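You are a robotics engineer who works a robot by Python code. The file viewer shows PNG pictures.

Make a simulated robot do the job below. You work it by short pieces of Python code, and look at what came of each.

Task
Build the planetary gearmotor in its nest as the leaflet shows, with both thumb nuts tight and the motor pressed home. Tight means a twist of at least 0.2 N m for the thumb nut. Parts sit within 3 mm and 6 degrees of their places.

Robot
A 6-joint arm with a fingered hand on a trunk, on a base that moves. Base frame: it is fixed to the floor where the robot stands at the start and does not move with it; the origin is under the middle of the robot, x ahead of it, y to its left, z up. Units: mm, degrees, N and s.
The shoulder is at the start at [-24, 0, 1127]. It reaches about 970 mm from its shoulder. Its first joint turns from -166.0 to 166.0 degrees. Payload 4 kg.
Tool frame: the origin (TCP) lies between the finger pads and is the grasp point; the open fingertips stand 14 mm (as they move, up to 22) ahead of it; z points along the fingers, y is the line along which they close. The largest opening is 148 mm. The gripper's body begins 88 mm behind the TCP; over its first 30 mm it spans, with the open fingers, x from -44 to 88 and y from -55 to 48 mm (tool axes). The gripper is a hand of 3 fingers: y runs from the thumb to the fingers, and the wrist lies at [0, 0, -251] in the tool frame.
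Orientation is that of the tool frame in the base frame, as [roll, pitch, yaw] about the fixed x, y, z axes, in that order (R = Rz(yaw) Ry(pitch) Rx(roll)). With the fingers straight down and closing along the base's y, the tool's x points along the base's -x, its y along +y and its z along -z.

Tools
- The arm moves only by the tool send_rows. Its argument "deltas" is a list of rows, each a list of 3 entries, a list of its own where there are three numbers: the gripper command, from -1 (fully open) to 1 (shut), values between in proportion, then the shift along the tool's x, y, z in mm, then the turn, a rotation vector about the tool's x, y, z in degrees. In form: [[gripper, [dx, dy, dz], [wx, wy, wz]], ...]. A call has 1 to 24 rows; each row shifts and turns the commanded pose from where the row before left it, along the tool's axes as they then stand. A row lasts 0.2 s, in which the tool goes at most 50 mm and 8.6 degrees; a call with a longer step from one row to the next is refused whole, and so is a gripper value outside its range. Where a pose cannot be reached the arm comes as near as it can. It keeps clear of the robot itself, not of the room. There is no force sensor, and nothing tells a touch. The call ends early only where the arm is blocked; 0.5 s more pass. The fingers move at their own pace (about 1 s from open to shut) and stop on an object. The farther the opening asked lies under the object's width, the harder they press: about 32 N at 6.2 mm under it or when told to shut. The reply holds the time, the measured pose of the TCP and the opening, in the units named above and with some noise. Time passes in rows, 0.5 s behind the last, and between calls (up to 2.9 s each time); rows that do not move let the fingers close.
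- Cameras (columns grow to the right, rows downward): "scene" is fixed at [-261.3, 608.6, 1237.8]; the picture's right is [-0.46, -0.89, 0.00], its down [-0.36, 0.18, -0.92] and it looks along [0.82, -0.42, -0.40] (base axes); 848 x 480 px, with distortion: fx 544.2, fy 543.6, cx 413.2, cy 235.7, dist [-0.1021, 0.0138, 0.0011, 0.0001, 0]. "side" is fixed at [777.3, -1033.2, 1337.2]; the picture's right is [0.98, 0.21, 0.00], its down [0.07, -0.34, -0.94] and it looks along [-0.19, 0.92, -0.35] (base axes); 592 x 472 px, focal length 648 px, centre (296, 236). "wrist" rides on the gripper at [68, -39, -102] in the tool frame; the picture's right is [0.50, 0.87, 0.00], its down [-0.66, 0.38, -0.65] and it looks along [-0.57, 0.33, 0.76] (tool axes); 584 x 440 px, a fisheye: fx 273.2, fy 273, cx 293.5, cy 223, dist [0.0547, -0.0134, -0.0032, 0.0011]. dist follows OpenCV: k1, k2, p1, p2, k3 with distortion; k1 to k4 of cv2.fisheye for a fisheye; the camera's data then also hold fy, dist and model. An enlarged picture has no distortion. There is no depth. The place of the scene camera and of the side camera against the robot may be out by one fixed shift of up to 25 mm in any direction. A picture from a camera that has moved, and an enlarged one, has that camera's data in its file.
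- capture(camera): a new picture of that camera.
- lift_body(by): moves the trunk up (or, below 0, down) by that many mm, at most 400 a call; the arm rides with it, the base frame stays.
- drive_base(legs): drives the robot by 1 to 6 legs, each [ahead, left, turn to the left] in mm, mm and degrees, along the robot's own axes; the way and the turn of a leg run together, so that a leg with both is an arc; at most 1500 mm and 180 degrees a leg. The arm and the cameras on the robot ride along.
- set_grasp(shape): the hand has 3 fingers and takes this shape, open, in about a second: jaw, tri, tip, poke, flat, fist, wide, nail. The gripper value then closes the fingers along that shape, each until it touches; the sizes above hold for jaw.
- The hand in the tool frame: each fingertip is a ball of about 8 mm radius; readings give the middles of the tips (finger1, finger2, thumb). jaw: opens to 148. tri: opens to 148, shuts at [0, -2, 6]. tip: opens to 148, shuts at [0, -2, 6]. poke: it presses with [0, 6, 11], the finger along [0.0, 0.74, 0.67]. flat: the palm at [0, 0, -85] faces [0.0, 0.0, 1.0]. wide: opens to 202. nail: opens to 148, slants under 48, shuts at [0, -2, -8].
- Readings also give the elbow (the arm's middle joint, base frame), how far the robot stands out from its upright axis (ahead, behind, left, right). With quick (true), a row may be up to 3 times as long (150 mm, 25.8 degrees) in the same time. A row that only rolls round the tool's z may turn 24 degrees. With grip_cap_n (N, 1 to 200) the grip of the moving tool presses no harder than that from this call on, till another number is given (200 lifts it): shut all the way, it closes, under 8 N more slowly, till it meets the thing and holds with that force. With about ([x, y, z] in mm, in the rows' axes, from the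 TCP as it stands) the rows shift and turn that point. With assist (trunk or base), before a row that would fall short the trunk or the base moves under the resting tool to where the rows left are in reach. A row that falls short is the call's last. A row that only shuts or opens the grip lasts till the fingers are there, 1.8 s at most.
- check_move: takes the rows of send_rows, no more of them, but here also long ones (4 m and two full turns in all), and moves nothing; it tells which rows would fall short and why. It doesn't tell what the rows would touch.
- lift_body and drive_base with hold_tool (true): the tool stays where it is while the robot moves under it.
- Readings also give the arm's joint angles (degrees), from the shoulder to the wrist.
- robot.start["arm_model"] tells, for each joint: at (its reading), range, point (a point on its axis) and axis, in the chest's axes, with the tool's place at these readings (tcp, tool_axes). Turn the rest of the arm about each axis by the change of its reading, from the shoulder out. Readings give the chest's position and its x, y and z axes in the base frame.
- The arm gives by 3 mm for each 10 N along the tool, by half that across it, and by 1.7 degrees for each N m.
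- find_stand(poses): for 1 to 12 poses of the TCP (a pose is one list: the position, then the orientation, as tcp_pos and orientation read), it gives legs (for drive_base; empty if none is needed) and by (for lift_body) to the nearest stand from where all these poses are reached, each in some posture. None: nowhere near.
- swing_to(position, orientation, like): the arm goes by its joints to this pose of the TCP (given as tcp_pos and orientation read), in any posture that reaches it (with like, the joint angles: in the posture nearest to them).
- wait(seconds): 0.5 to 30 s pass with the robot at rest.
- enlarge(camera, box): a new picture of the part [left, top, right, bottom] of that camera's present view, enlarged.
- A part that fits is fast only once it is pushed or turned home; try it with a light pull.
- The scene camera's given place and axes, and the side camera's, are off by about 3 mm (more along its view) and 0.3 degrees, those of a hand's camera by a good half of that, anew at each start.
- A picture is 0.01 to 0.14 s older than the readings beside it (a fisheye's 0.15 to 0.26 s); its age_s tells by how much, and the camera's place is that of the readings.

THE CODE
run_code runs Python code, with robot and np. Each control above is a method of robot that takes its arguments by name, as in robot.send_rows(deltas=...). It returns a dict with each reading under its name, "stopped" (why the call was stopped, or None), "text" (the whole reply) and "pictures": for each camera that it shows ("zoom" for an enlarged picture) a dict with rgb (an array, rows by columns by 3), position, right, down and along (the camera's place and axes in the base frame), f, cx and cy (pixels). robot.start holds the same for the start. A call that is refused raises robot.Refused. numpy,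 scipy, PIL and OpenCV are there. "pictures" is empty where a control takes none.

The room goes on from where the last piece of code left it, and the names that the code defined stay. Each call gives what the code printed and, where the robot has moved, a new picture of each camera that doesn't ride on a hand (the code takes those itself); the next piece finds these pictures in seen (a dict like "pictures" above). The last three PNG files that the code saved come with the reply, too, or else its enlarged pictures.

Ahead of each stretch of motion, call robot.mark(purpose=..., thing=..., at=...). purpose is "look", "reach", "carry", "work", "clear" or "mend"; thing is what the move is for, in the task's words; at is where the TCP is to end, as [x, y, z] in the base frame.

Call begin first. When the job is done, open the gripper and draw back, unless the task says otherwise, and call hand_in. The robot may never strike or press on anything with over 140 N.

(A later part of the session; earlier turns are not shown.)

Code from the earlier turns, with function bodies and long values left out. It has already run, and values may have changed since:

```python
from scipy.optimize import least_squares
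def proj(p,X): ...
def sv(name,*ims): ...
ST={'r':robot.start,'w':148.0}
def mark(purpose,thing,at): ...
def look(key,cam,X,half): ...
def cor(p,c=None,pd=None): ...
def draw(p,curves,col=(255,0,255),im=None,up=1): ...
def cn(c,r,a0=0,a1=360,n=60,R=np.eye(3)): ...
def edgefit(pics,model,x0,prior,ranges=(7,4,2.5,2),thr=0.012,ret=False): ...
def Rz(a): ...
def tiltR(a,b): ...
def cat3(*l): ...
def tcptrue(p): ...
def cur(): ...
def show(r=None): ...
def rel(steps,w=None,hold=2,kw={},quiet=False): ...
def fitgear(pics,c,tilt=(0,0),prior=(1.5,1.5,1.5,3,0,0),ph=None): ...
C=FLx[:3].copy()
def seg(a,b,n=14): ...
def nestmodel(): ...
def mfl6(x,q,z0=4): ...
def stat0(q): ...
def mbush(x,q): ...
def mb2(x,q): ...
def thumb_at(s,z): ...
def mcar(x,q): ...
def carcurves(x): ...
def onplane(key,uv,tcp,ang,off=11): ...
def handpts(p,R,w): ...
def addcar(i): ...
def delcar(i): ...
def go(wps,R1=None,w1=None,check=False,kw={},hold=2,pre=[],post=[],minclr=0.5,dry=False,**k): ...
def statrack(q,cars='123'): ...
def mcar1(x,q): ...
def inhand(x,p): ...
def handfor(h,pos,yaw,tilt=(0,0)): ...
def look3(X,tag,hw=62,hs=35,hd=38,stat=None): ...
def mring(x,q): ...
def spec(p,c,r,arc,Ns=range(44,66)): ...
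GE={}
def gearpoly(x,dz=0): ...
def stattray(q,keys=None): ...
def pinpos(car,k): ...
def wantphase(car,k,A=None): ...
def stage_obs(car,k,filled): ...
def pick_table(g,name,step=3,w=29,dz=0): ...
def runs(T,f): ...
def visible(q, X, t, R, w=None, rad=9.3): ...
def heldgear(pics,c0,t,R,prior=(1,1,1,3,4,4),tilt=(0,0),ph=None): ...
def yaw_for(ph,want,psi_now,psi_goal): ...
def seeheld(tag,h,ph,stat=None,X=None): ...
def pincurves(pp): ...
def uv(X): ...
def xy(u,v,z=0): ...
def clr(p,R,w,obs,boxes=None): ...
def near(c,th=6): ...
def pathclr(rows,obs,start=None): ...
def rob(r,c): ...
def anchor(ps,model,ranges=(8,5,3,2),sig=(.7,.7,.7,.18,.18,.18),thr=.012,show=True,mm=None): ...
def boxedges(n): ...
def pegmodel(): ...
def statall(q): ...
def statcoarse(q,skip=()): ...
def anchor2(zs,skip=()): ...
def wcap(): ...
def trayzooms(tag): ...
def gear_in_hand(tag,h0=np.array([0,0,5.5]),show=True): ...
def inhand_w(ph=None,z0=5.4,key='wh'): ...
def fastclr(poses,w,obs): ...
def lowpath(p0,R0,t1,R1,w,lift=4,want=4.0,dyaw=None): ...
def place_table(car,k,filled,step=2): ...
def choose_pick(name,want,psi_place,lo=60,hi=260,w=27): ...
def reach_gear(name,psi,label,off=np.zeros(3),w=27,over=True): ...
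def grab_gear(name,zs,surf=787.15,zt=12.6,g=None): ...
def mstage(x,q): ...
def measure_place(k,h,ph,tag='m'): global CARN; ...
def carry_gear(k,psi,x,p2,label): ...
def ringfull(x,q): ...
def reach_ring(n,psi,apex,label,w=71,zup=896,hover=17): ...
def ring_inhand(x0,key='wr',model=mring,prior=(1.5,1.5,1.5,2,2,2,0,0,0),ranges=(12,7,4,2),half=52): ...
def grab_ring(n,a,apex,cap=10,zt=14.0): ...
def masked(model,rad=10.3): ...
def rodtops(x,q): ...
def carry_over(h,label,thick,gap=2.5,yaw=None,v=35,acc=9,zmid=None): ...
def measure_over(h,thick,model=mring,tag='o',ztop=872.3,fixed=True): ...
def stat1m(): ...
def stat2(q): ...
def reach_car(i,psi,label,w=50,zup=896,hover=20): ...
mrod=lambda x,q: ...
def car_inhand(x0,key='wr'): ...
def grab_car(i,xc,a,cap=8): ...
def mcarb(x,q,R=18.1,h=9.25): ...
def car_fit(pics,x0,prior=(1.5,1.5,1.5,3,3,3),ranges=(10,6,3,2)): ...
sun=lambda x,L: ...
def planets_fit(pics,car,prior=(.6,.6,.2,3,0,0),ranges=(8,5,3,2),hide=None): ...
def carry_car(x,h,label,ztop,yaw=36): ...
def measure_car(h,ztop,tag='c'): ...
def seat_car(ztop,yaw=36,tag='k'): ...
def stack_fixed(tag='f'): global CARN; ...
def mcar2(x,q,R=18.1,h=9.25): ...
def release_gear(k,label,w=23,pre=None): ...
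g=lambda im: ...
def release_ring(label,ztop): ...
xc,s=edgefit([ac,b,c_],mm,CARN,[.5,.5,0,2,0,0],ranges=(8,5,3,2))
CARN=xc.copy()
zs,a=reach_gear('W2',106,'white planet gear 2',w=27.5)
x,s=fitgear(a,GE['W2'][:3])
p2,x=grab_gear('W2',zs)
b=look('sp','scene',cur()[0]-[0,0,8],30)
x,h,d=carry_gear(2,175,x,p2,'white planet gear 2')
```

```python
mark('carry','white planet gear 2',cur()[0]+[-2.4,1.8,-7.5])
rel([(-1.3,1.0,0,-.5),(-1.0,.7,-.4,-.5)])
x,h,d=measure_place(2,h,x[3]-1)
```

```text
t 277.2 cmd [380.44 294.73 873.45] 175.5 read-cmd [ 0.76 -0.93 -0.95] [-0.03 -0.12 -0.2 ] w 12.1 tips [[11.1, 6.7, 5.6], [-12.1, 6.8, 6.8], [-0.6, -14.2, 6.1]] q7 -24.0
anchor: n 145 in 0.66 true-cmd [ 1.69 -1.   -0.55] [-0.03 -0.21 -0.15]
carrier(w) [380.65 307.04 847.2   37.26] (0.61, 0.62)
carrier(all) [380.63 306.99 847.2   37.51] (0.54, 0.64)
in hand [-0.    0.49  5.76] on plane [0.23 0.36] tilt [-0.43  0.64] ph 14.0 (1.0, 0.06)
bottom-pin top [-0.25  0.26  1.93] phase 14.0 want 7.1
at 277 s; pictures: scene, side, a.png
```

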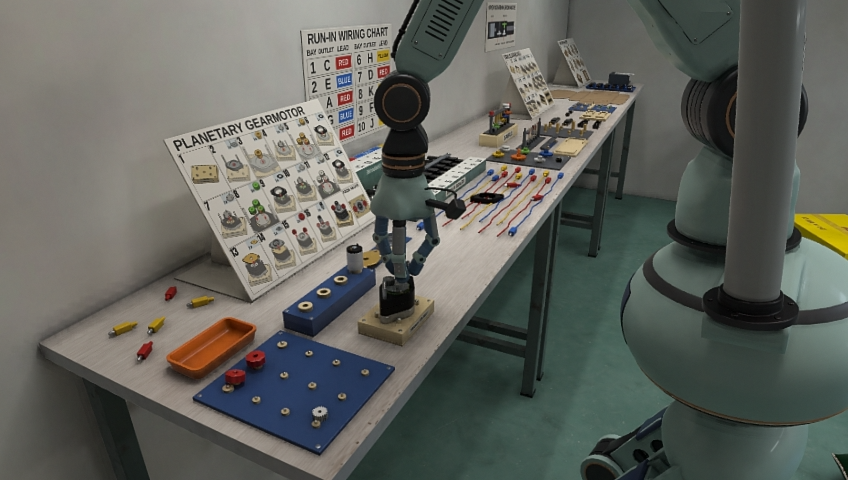

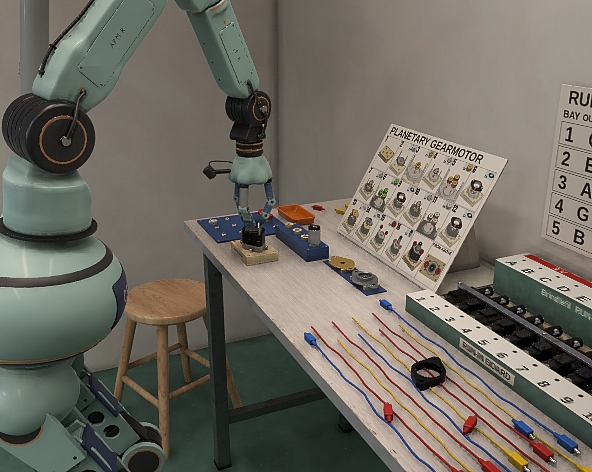

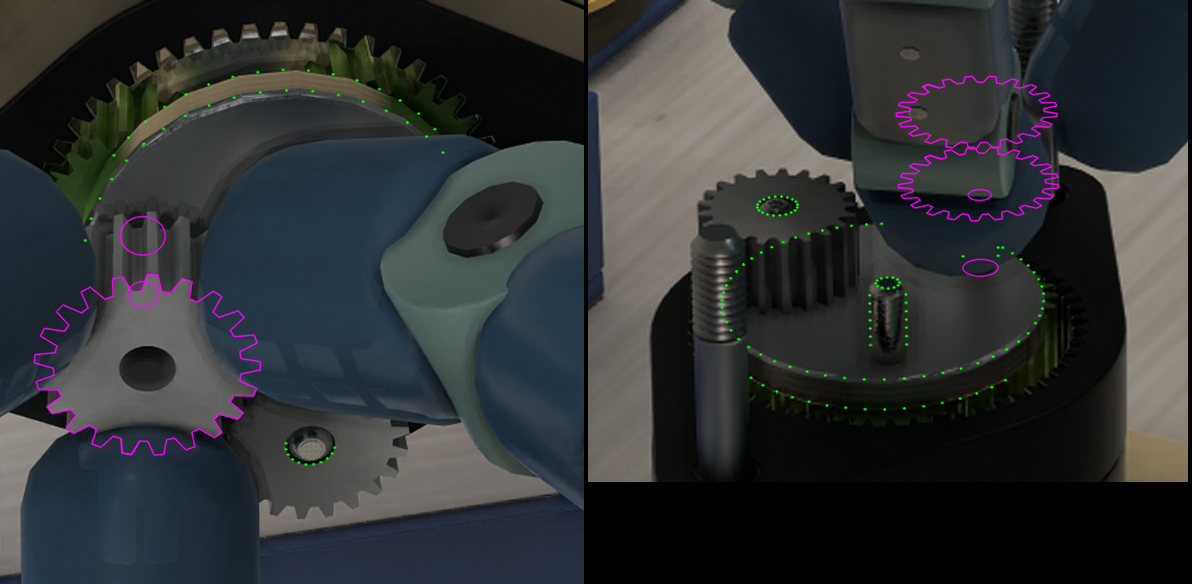

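```python
rel([(.2,-.25,-1.1),(0,0,-1.5),(0,0,-1.8),(0,0,-2.0)])
x,h,d=measure_place(2,h,x[3])
```

```text
t 278.4 cmd [380.64 294.48 867.04] 175.5 read-cmd [ 2.16 -1.88 -0.54] [-0.03 -0.02 -0.2 ] w 12.0 tips [[11.1, 6.7, 5.6], [-12.1, 6.8, 6.8], [-0.6, -14.2, 6.1]] q7 -24.0
anchor: n 137 in 0.66 true-cmd [ 2.43 -1.36 -0.3 ] [-0.03 -0.17 -0.16]
carrier(w) [380.78 306.88 847.2   37.77] (0.53, 0.37)
carrier(all) [380.64 306.92 847.2   37.33] (0.52, 0.51)
in hand [-1.13  1.42  7.94] on plane [0.47 0.48] tilt [-2.79 -3.85] ph 14.4 (0.69, 0.32)
bottom-pin top [ 2.49  0.24 -6.36] phase 14.4 want 6.8
at 278 s; pictures: scene, side, a.png
```

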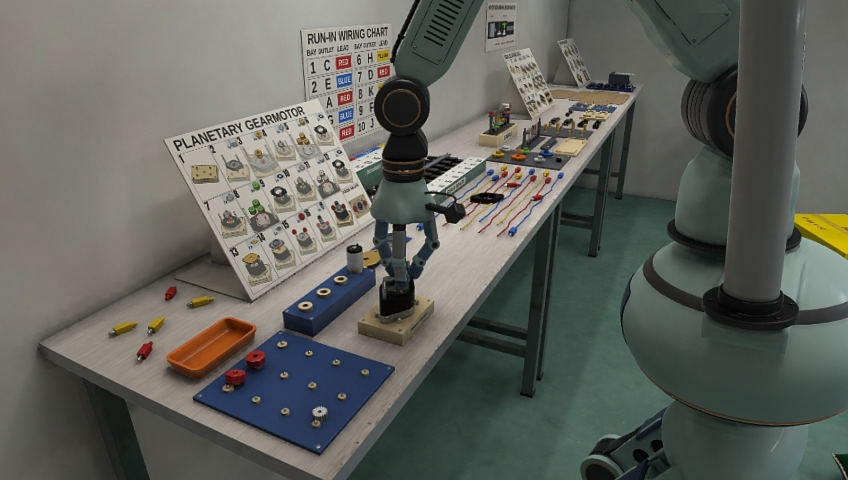

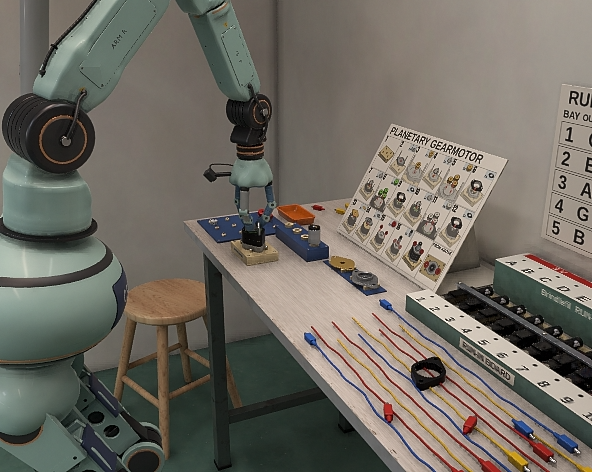

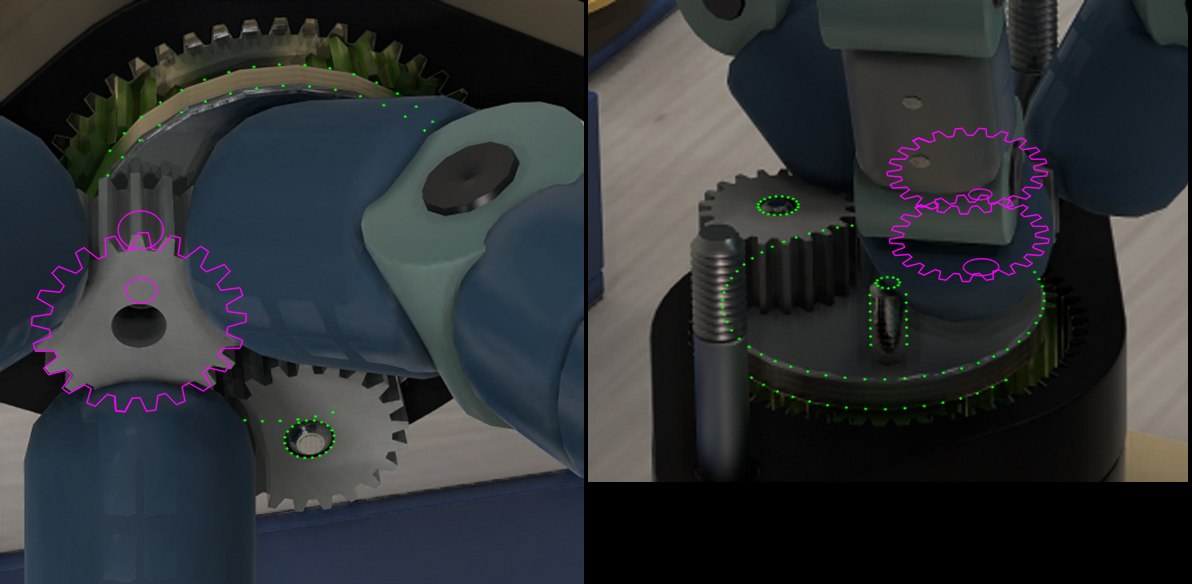

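```python
ac,b,c_=release_gear(2,'white planet gear 2',pre=[(-.2,.1,-1.4)])
mm=masked(mstage);xc,s=edgefit([ac,b,c_],mm,CARN,[.5,.5,0,2,0,0],ranges=(8,5,3,2));print(xc,s)
```

```text
t 280.0 cmd [380.44 294.58 865.64] 175.5 read-cmd [-0.04 -0.68 -0.44] [-0.03 -0.02 -0.2 ] w 21.7 tips [[17.5, 8.9, 5.7], [-16.3, 10.3, 6.1], [0.6, -19.7, 4.6]] q7 -23.7
t 280.9 cmd [380.44 294.58 875.65] 175.5 read-cmd [ 0.56  0.52 -0.55] [-0.03 -0.02 -0.2 ] w 21.6 tips [[17.5, 8.9, 5.7], [-16.3, 10.3, 6.1], [0.6, -19.7, 4.6]] q7 -24.0
anchor: n 127 in 0.72 true-cmd [ 1.66 -0.37 -1.26] [-0.14 -0.06 -0.23]
[380.42 307.37 847.2   36.6    0.     0.  ] (0.48, 0.68)
at 281 s; pictures: scene, side, a.png
```

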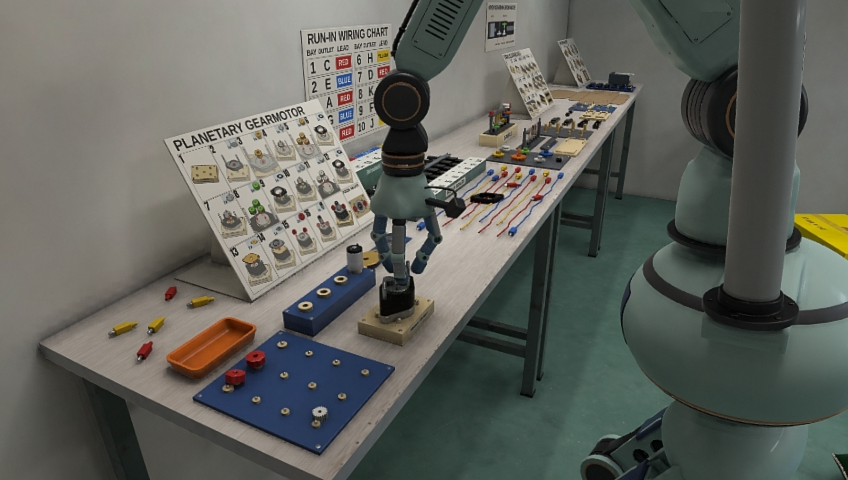

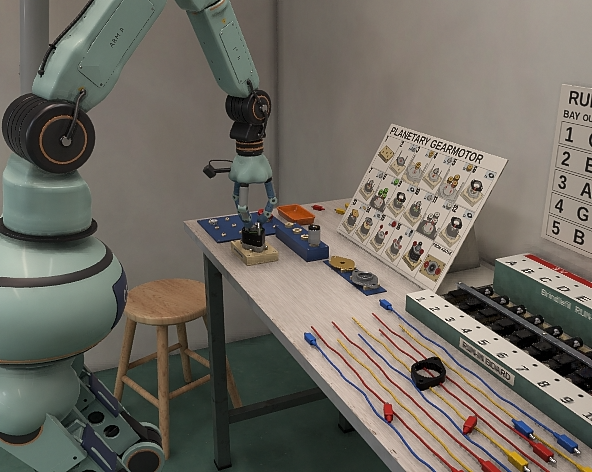

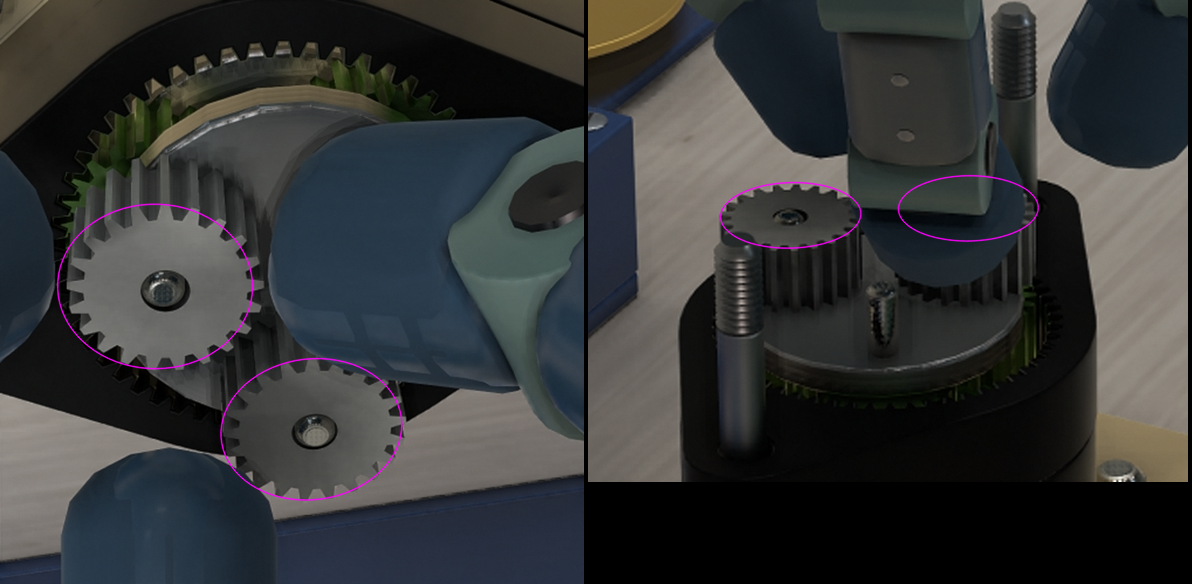

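```python
CARN=xc.copy()
zs,a=reach_gear('W3',234,'white planet gear 3',w=27)
x,s=fitgear(a,GE['W3'][:3]);print(x,s,GE['W3'])
xr_,xc_=stack_fixed()
sv('a.png',draw(a,[gearpoly(x)]),zs[0]['rgb'])
```

```text
clearance {}
15 rows; t 284.0 cmd [224.45 482.97 811.4 ] 234.0 read-cmd [ 0.35  1.13 -1.3 ] [ 0.08 -0.06 -0.  ] w 25.8 tips [[18.6, 10.8, 5.2], [-18.2, 12.0, 6.5], [-0.3, -20.6, 6.0]] q7 -56.0
anchor: n 154 in 0.99 true-cmd [ 1.66  0.81 -1.68] [ 0.12  0.09 -0.08]
[224.43 483.32 795.79   3.18   0.     0.  ] (0.95, 0.2) [224.45 482.97 796.2    3.36   0.     0.  ]
rods [380.81 306.69 816.82 125.59] (0.83, 0.29)
carrier [380.28 307.4  847.21  36.49] (0.6, 0.51)
at 284 s; pictures: scene, side, b.png, a.png
```

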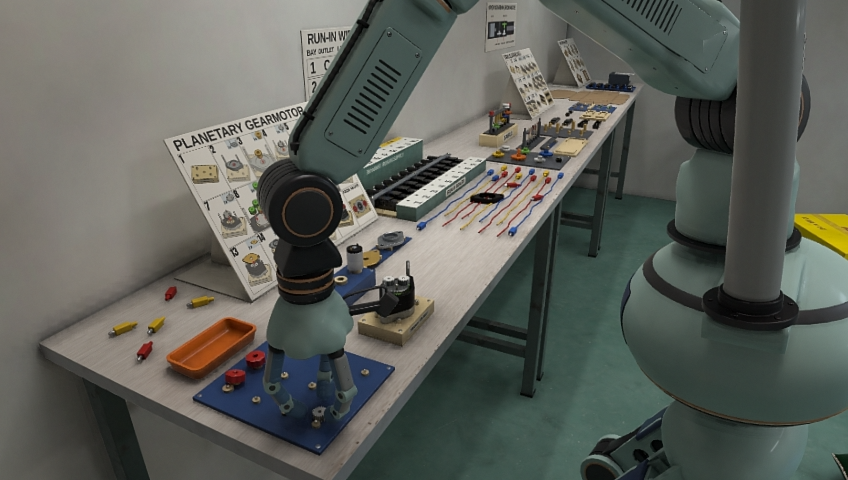

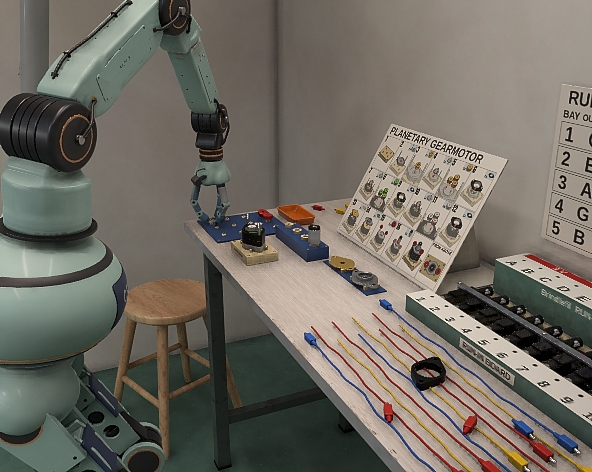

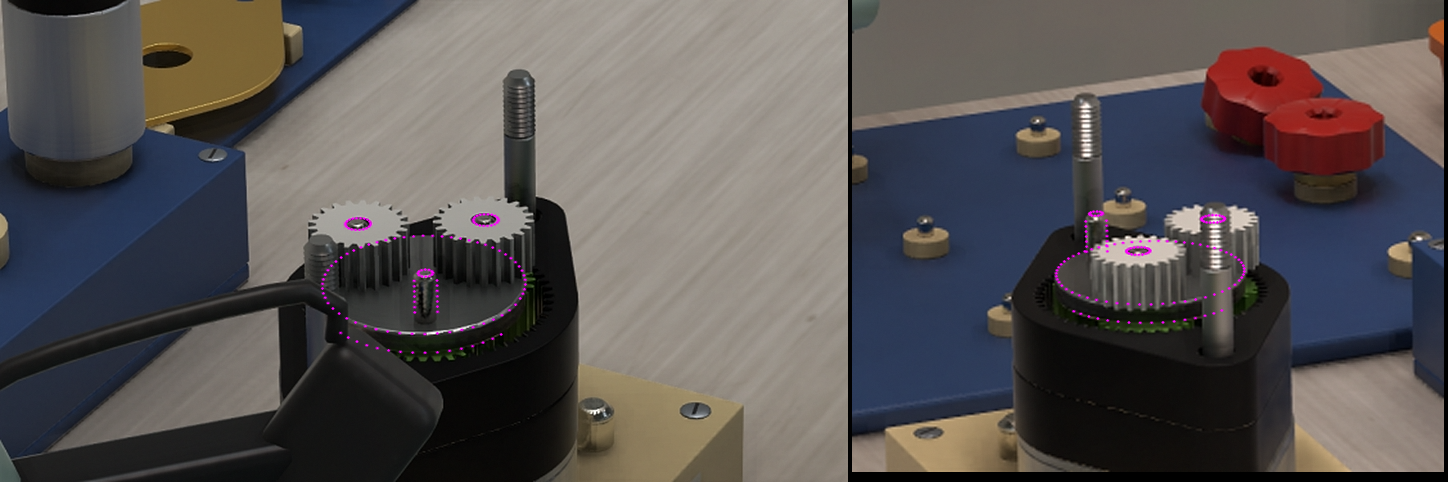

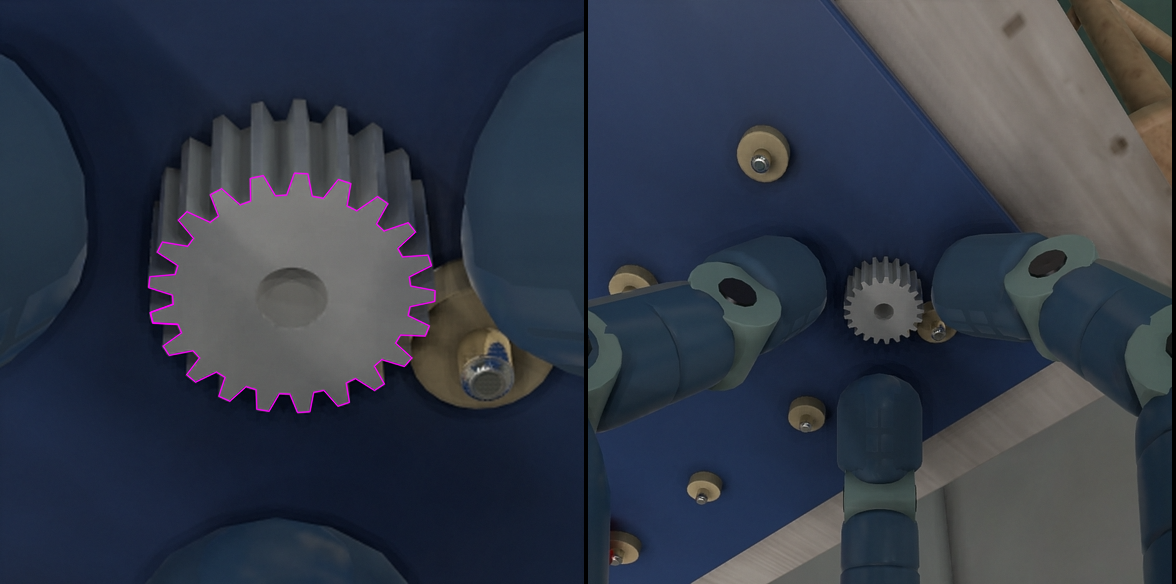

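```python
CARN[:4]=[380.35,307.4,847.2,36.5]
p2,x=grab_gear('W3',zs)
b=look('sp','scene',cur()[0]-[0,0,8],30)
sv('a.png',draw(p2,[gearpoly(x)]),draw(b,[gearpoly(x)])[:,130:730])
```

```text
t 284.9 cmd [224.45 482.97 799.75] 233.9 read-cmd [-0.75 -1.17  1.45] [-0.04 -0.15  0.08] w 25.9 tips [[18.6, 10.8, 5.2], [-18.2, 12.0, 6.5], [-0.3, -20.6, 6.0]] q7 -55.6
t 285.6 cmd [224.45 482.97 799.75] 233.9 read-cmd [-0.15 -0.17  2.65] [ 0.04 -0.21  0.08] w 7.6 tips [[13.8, 7.7, 6.8], [-12.3, 7.2, 7.2], [0.4, -13.0, 6.7]] q7 -55.6
t 286.9 cmd [224.45 482.97 807.25] 233.9 read-cmd [-1.05  0.63  1.65] [-0.04 -0.15  0.08] w 11.4 tips [[12.6, 7.1, 5.6], [-11.6, 7.4, 6.7], [0.6, -12.8, 6.0]] q7 -55.8
in hand [1.05 1.32 5.84] on plane [1.32 1.15] tilt [-2.67 -2.66] ph 1.0 (0.85, 0.16)
at 287 s; pictures: scene, side, a.png
```

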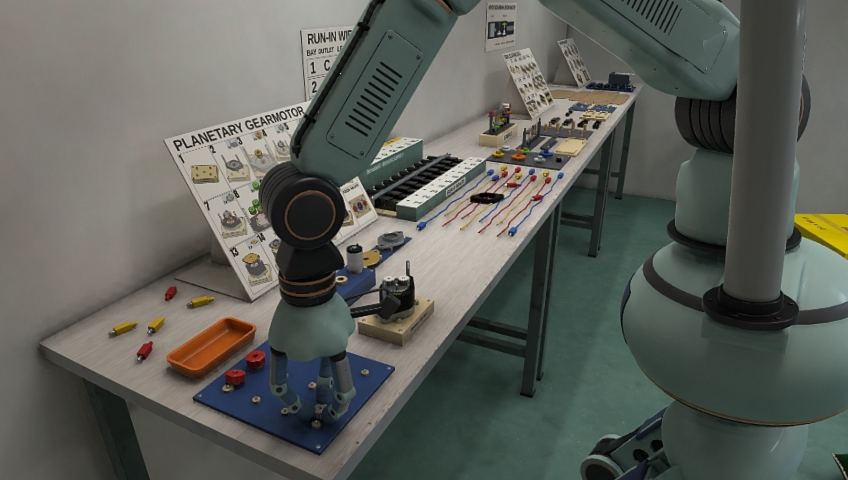

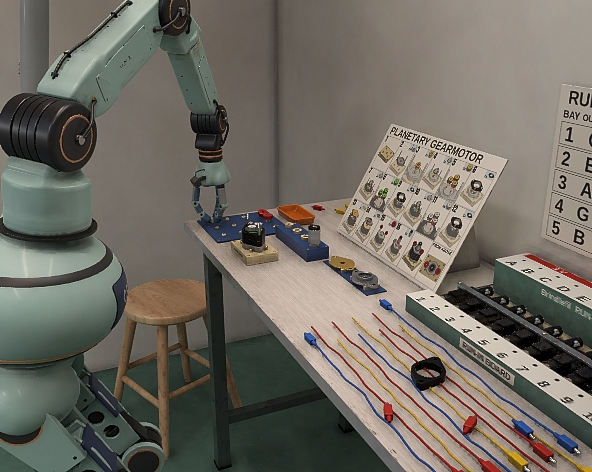

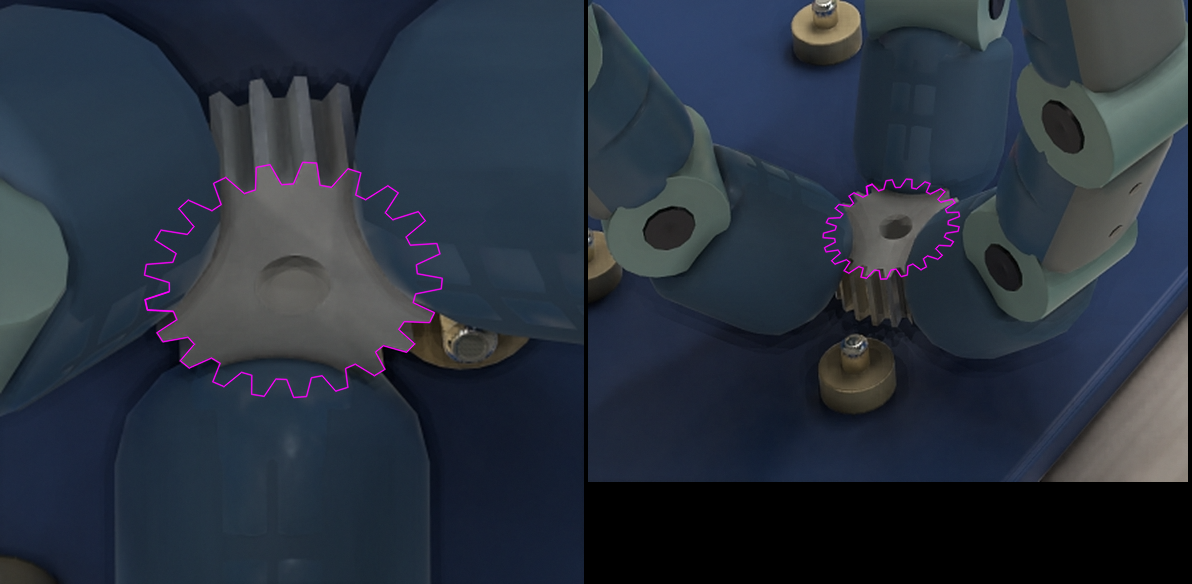

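```python
x[4:6]*=.85
x,h,d=carry_gear(1,187,x,p2,'white planet gear 3')
```

```text
phase error left 1.4
low path: clearance 4.8 length 326 from 190
clearance {'rodL': 4.1, 'pW3': 5.7}
20 rows; t 291.1 cmd [369.47 311.19 874.17] 188.6 read-cmd [ 0.83 -2.69  0.93] [-0.2  -0.15  0.04] w 12.6 tips [[12.6, 7.1, 5.6], [-10.7, 6.6, 5.0], [0.6, -12.8, 6.0]] q7 -36.8
anchor: n 161 in 0.66 true-cmd [ 1.47 -1.93  0.44] [-0.14 -0.15 -0.05]
carrier(w) [380.49 307.24 847.2   35.99] (0.61, 0.63)
carrier(all) [380.4  307.27 847.2   35.81] (0.5, 0.64)
in hand [1.36 1.2  5.72] on plane [1.55 1.08] tilt [-0.94 -3.33] ph 8.1 (0.98, 0.11)
bottom-pin top [ 1.57 -2.25  3.77] phase 8.1 want 9.4
at 291 s; pictures: scene, side, a.png
```

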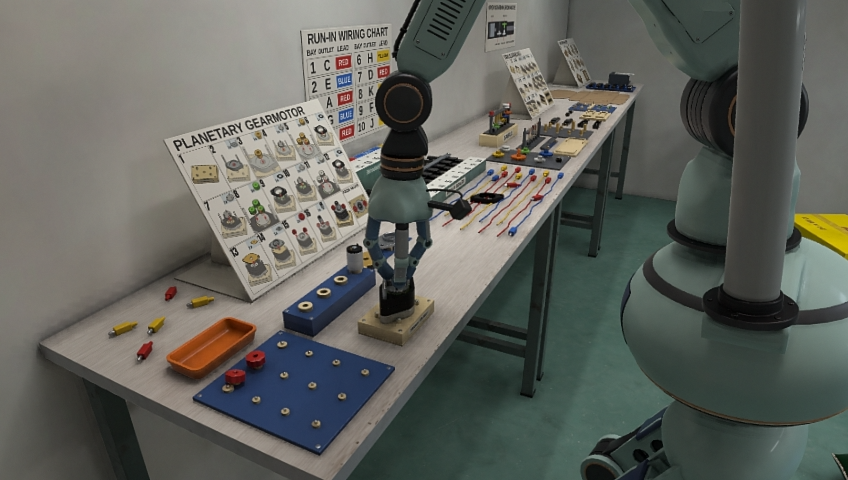

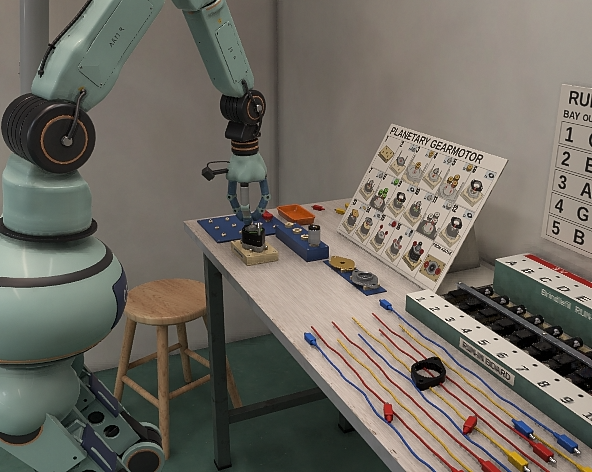

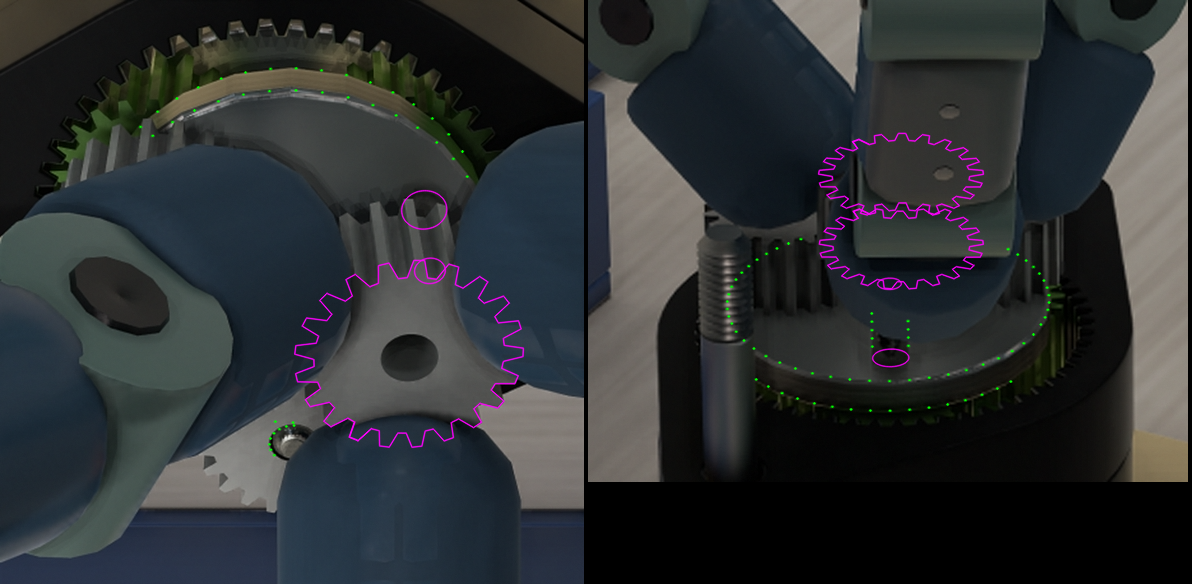

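```python
mark('carry','white planet gear 3',cur()[0]+[-1.5,2,-7])
rel([(-.8,1.1,-1,-1),(-.6,.8,-1.5,-1)])
x,h,d=measure_place(1,h,x[3]-2)
```

```text
t 292.1 cmd [368.07 313.09 871.67] 186.6 read-cmd [-1.47 -0.89  0.63] [-0.18 -0.34 -0.06] w 12.7 tips [[12.6, 7.1, 5.6], [-12.2, 6.7, 4.3], [0.6, -12.8, 6.0]] q7 -33.9
anchor: n 143 in 0.7 true-cmd [ 0.73 -0.83  0.46] [-0.21 -0.37 -0.01]
carrier(w) [380.21 307.4  847.2   35.65] (0.5, 0.6)
carrier(all) [380.27 307.35 847.2   36.23] (0.49, 0.71)
in hand [1.06 1.4  5.98] on plane [1.42 1.18] tilt [-2.05 -1.93] ph 6.2 (0.96, 0.09)
bottom-pin top [-0.24  0.76  1.03] phase 6.2 want 9.4
at 292 s; pictures: scene, side, a.png
```

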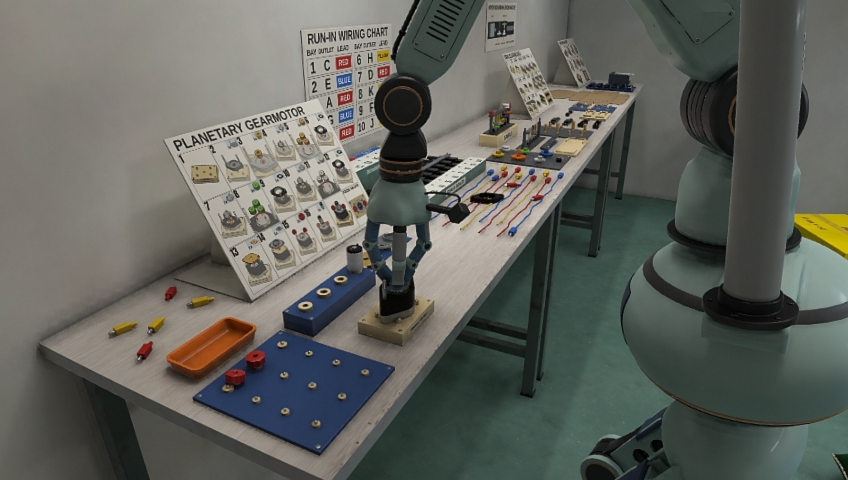

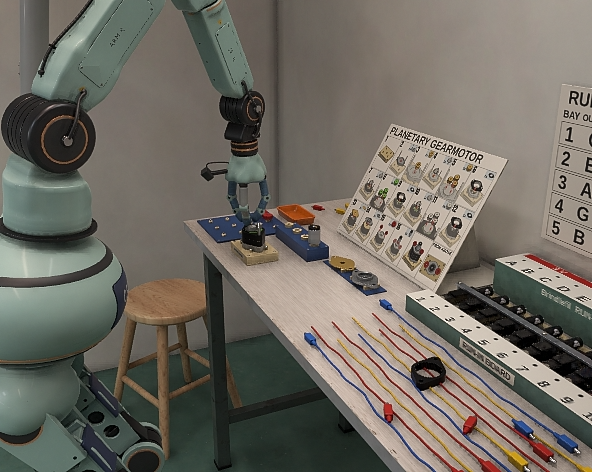

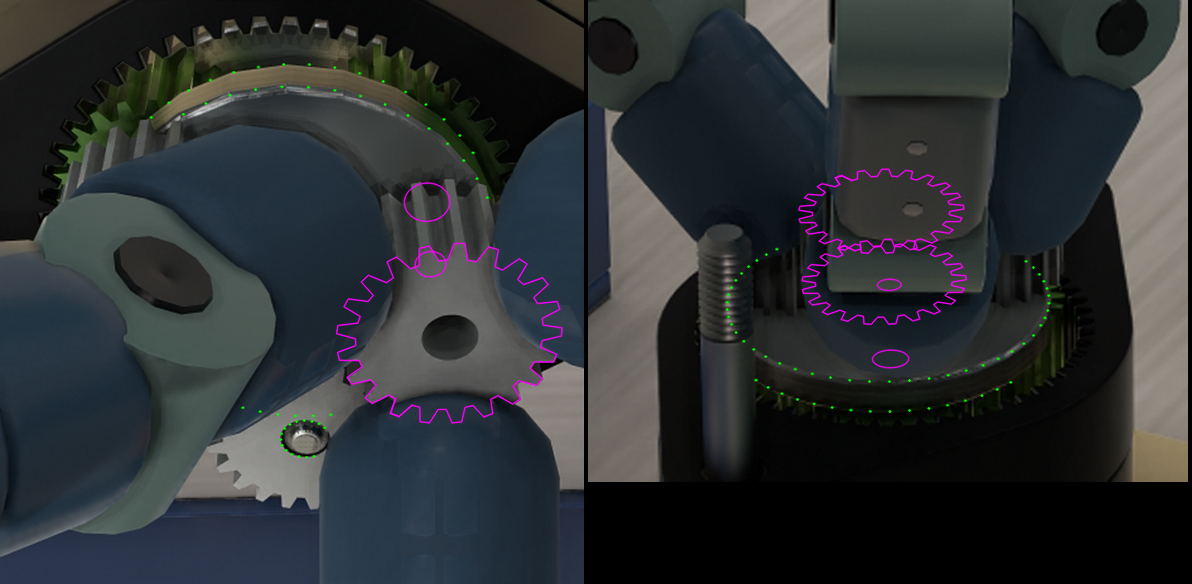

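```python
rel([(.15,-.5,-.4),(0,0,-1.0),(0,0,-1.3),(0,0,-1.4)])
x,h,d=measure_place(1,h,x[3])
```

```text
t 293.6 cmd [368.22 312.59 867.57] 186.6 read-cmd [-0.42 -0.49  3.33] [-0.07 -0.43  0.04] w 10.2 tips [[9.1, 5.1, 4.0], [-7.1, 5.3, 3.2], [0.0, -8.8, 3.4]] q7 -34.0
anchor: n 155 in 0.68 true-cmd [ 1.15 -0.39  2.86] [-0.13 -0.53  0.13]
carrier(w) [379.78 307.81 847.2  -77.97] (0.53, 0.63)
carrier(all) [379.77 307.86 847.2  -80.39] (0.47, 0.57)
in hand [-2.4   2.52  5.22] on plane [-2.52  2.59] tilt [-0.01 -3.36] ph 6.1 (0.38, 0.31)
bottom-pin top [-17.71  -1.19   0.21] phase 6.1 want 1.7
at 294 s; pictures: scene, side, a.png
```

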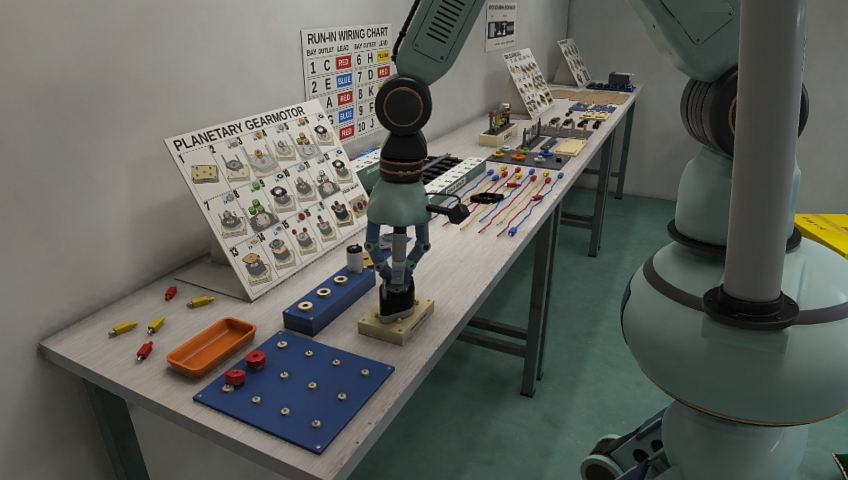

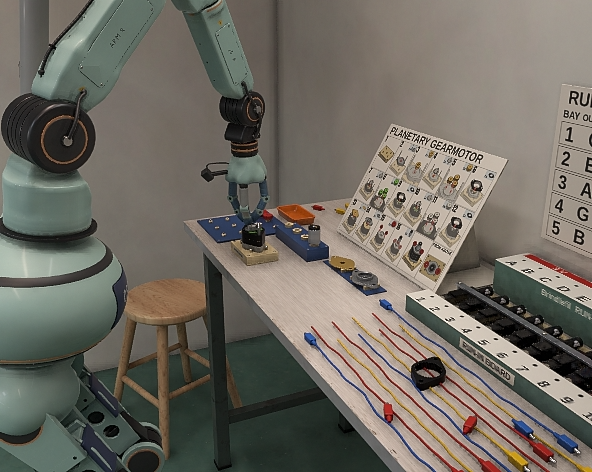

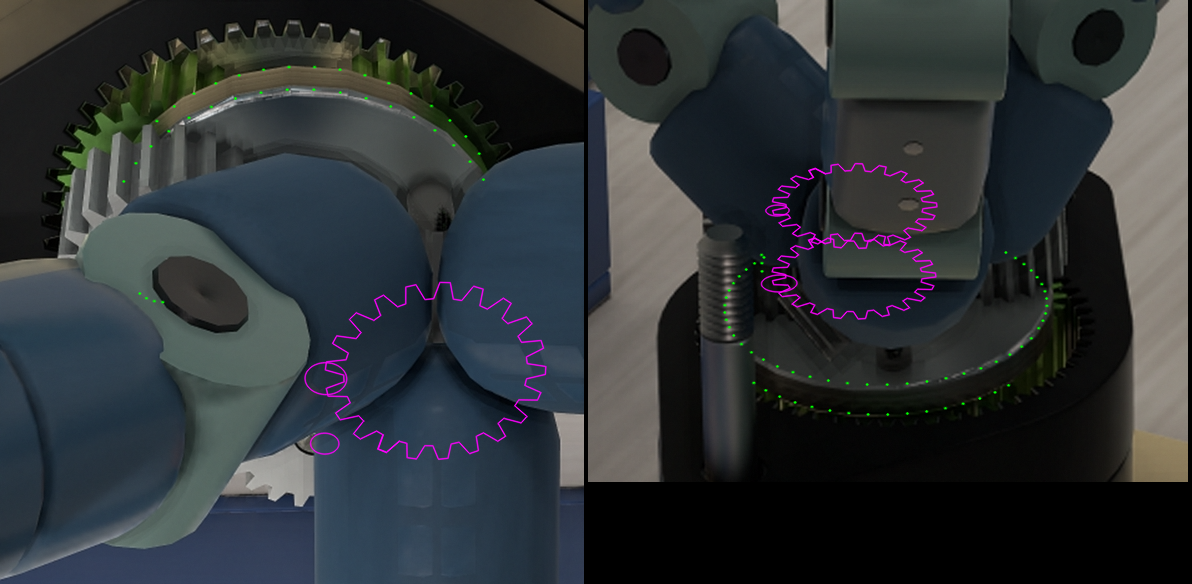

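```python
CARN=np.r_[380.0,307.6,847.2,36,0,0]
g=lambda im:(255*(im/255.)**.6).astype(np.uint8)
b=look('s1','scene',CARN[:3]+[0,0,8],28);c_=look('d1','side',CARN[:3]+[0,0,8],30);wcap();a=look('w1','wrist',CARN[:3]+[0,0,5],45)
sv('a.png',g(b['rgb']),g(c_['rgb']));sv('b.png',g(a['rgb']));show()
```

```text
t 293.6 cmd [368.22 312.59 867.57] 186.6 read-cmd [-0.42 -0.49  3.33] [-0.07 -0.43  0.04] w 10.2 tips [[9.1, 5.1, 4.0], [-7.1, 5.3, 3.2], [0.0, -8.8, 3.4]] q7 -34.0
at 294 s; pictures: a.png, b.png
```

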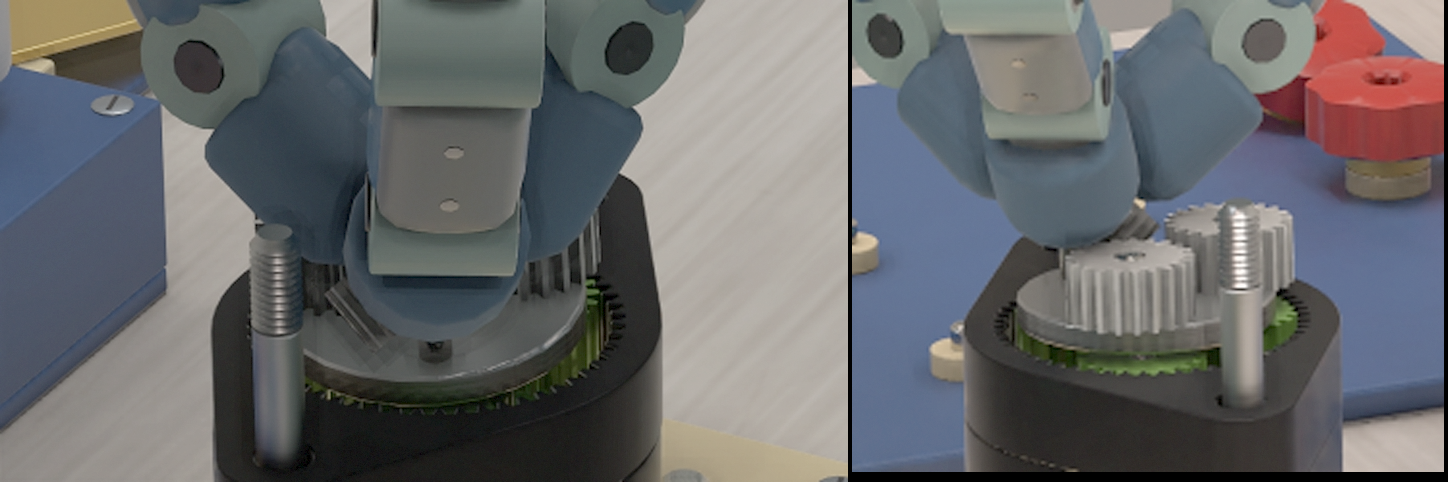

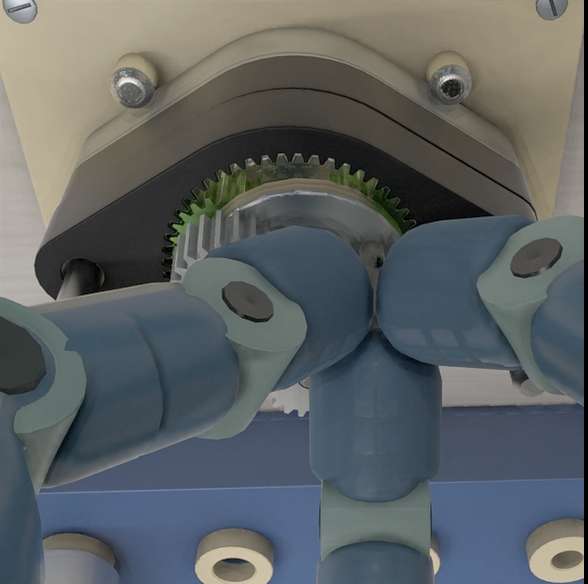

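```python
ST['held']=0;mark('mend','white planet gear 3',cur()[0]+[0,0,18])
rel([(0,0,2),(0,0,2.5),(0,0,4),(0,0,5),(0,0,5,0,15),(0,0,2,0,30)],hold=3)
wcap();a0=look('w0','wrist',[*C[:2],847],66);anchor(a0,stat2,ranges=(10,6,3,2));ST['true']=tcptrue(a0)
b=look('s1','scene',CARN[:3]+[0,0,8],28);c_=look('d1','side',CARN[:3]+[0,0,8],30);a=look('w1','wrist',CARN[:3]+[0,0,5],28)
sv('a.png',g(b['rgb']),g(c_['rgb']));sv('b.png',g(a['rgb']))
```

```text
t 295.5 cmd [368.22 312.59 888.07] 186.6 read-cmd [-2.42 -0.49  0.73] [-0.19 -0.24  0.24] w 29.8 tips [[20.6, 10.9, 5.2], [-20.6, 9.9, 6.7], [-0.5, -22.5, 5.9]] q7 -34.4
anchor: n 113 in 0.66 true-cmd [ 0.42 -0.49  0.19] [-0.26 -0.37  0.1 ]
at 296 s; pictures: scene, side, a.png, b.png
```

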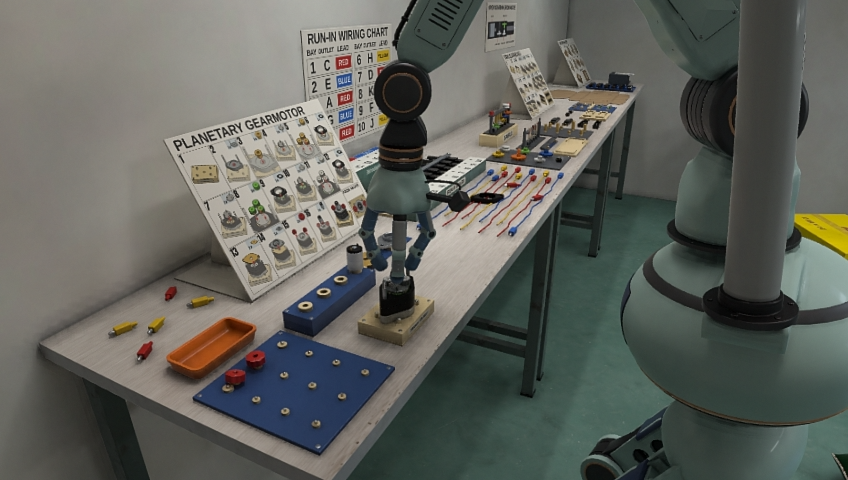

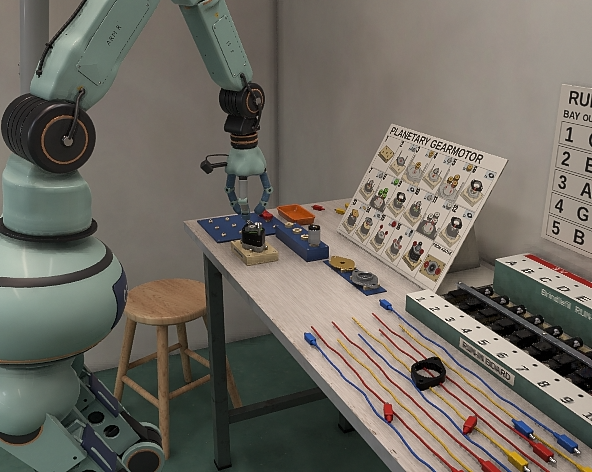

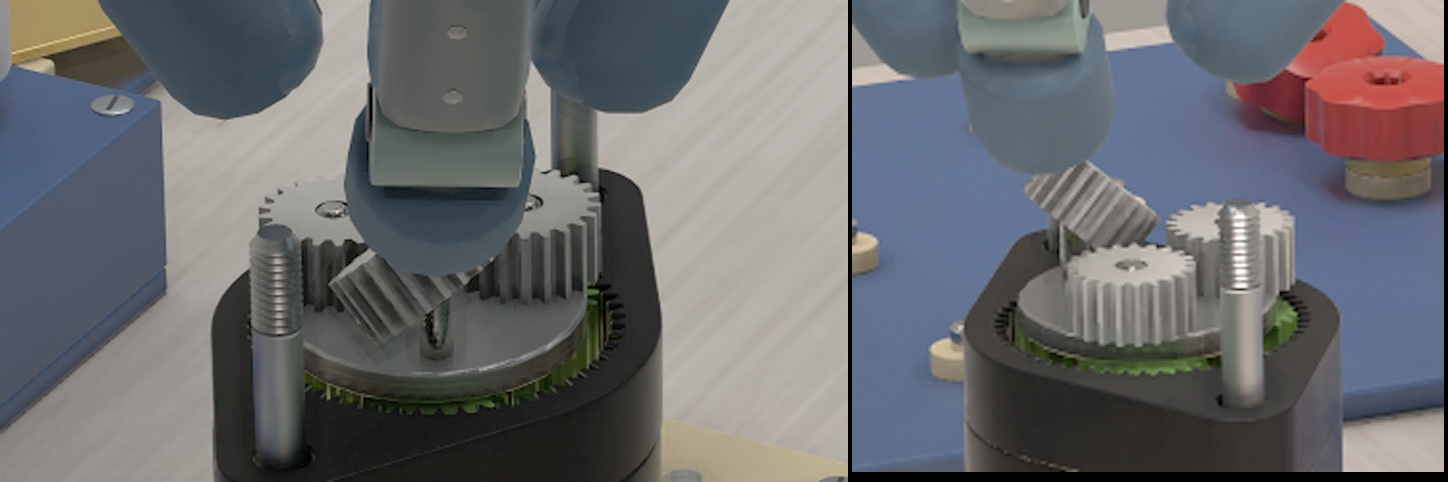

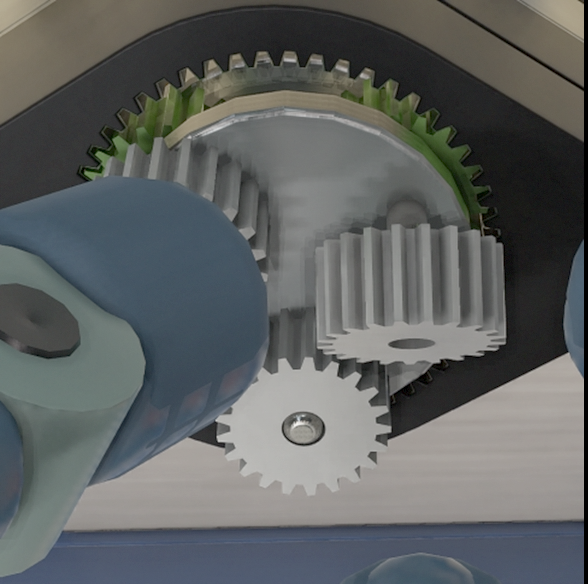

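```python
def tl(ang,az): return ang*np.array([-np.sin(np.radians(az)),np.cos(np.radians(az))])
xs,s=edgefit([a,b,c_],masked(lambda x,q:cat3(mcar2(x,q),*[cn(pinpos(x,k)+[0,0,8.9],2.27,n=20) for k in(0,2)])),CARN,[.5,.5,0,2,0,0],ranges=(8,5,3,2));print(xs,s);CARN=xs
def gpts(x,q):
    R=tiltR(x[4],x[5]);A=np.radians(np.arange(0,360,1.));U=np.c_[np.cos(A),np.sin(A),0*A]@R.T
    return x[:3]+9.0*U,x[:3]+9.0*U-9*R[:,2]
qa,qb,qc=cor(a),cor(b),cor(c_)
def res(y):
    x=np.r_[y[:3],0,y[3:]];r=list((proj(qa,x[:3])[0]-[412,343])*2)
    for q,top,bot in((qa,[(316,347),(508,338),(412,322),(412,366)],[(412,226),(316,250),(503,243)]),(qb,[(331,290),(365,257)],[(378,342),(440,303),(485,268)]),(qc,[(230,161),(306,217),(268,183)],[(175,190),(222,228)])):
        T,B=gpts(x,q);T,B=proj(q,T),proj(q,B)
        r+=[np.linalg.norm(T-u,axis=1).min() for u in top]+[np.linalg.norm(B-u,axis=1).min() for u in bot]
    return np.array(r)
so=least_squares(res,np.r_[374,317,860,tl(40,38)],loss='soft_l1',diff_step=1e-4);y=so.x;print(y,res(y).round(1))
xg=np.r_[y[:3],0,y[3:]];Rg=tiltR(*y[3:]);n=Rg[:,2];print('axis',n,'tilt',np.degrees(np.arccos(n[2])),'az',np.degrees(np.arctan2(n[1],n[0])))
pp=pinpos(CARN,1);bc=y[:3]-9*n;print('pin foot',pp,'bottom centre',bc,'pin top in gear frame',Rg.T@(pp+[0,0,9.25]-bc),'lowest',bc[2]-7.5*np.sqrt(1-n[2]**2))
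cv=list(gpts(xg,0))+pincurves(pp)
sv('a.png',draw(b,cv,im=g(b['rgb'])),draw(c_,cv,im=g(c_['rgb'])));sv('b.png',draw(a,cv,im=g(a['rgb'])))
```

```text
[379.84 307.16 847.2   36.48   0.     0.  ] (0.5, 0.68)
[372.85 316.07 860.39 -24.69  35.09] [-0.1  0.4  3.6  3.4  0.2  3.9  1.7  2.   1.5  3.3  1.7  1.2  0.6  0.6  2.6  0.4  0.8  1.9  0.5]
axis [0.56 0.39 0.73] tilt 42.90097431712297 az 35.128445514465156
pin foot [367.73 312.43 847.2 ] bottom centre [367.84 312.54 853.8 ] pin top in gear frame [-1.55 -1.12  1.84] lowest 848.6966043656101
at 296 s; pictures: a.png, b.png
```

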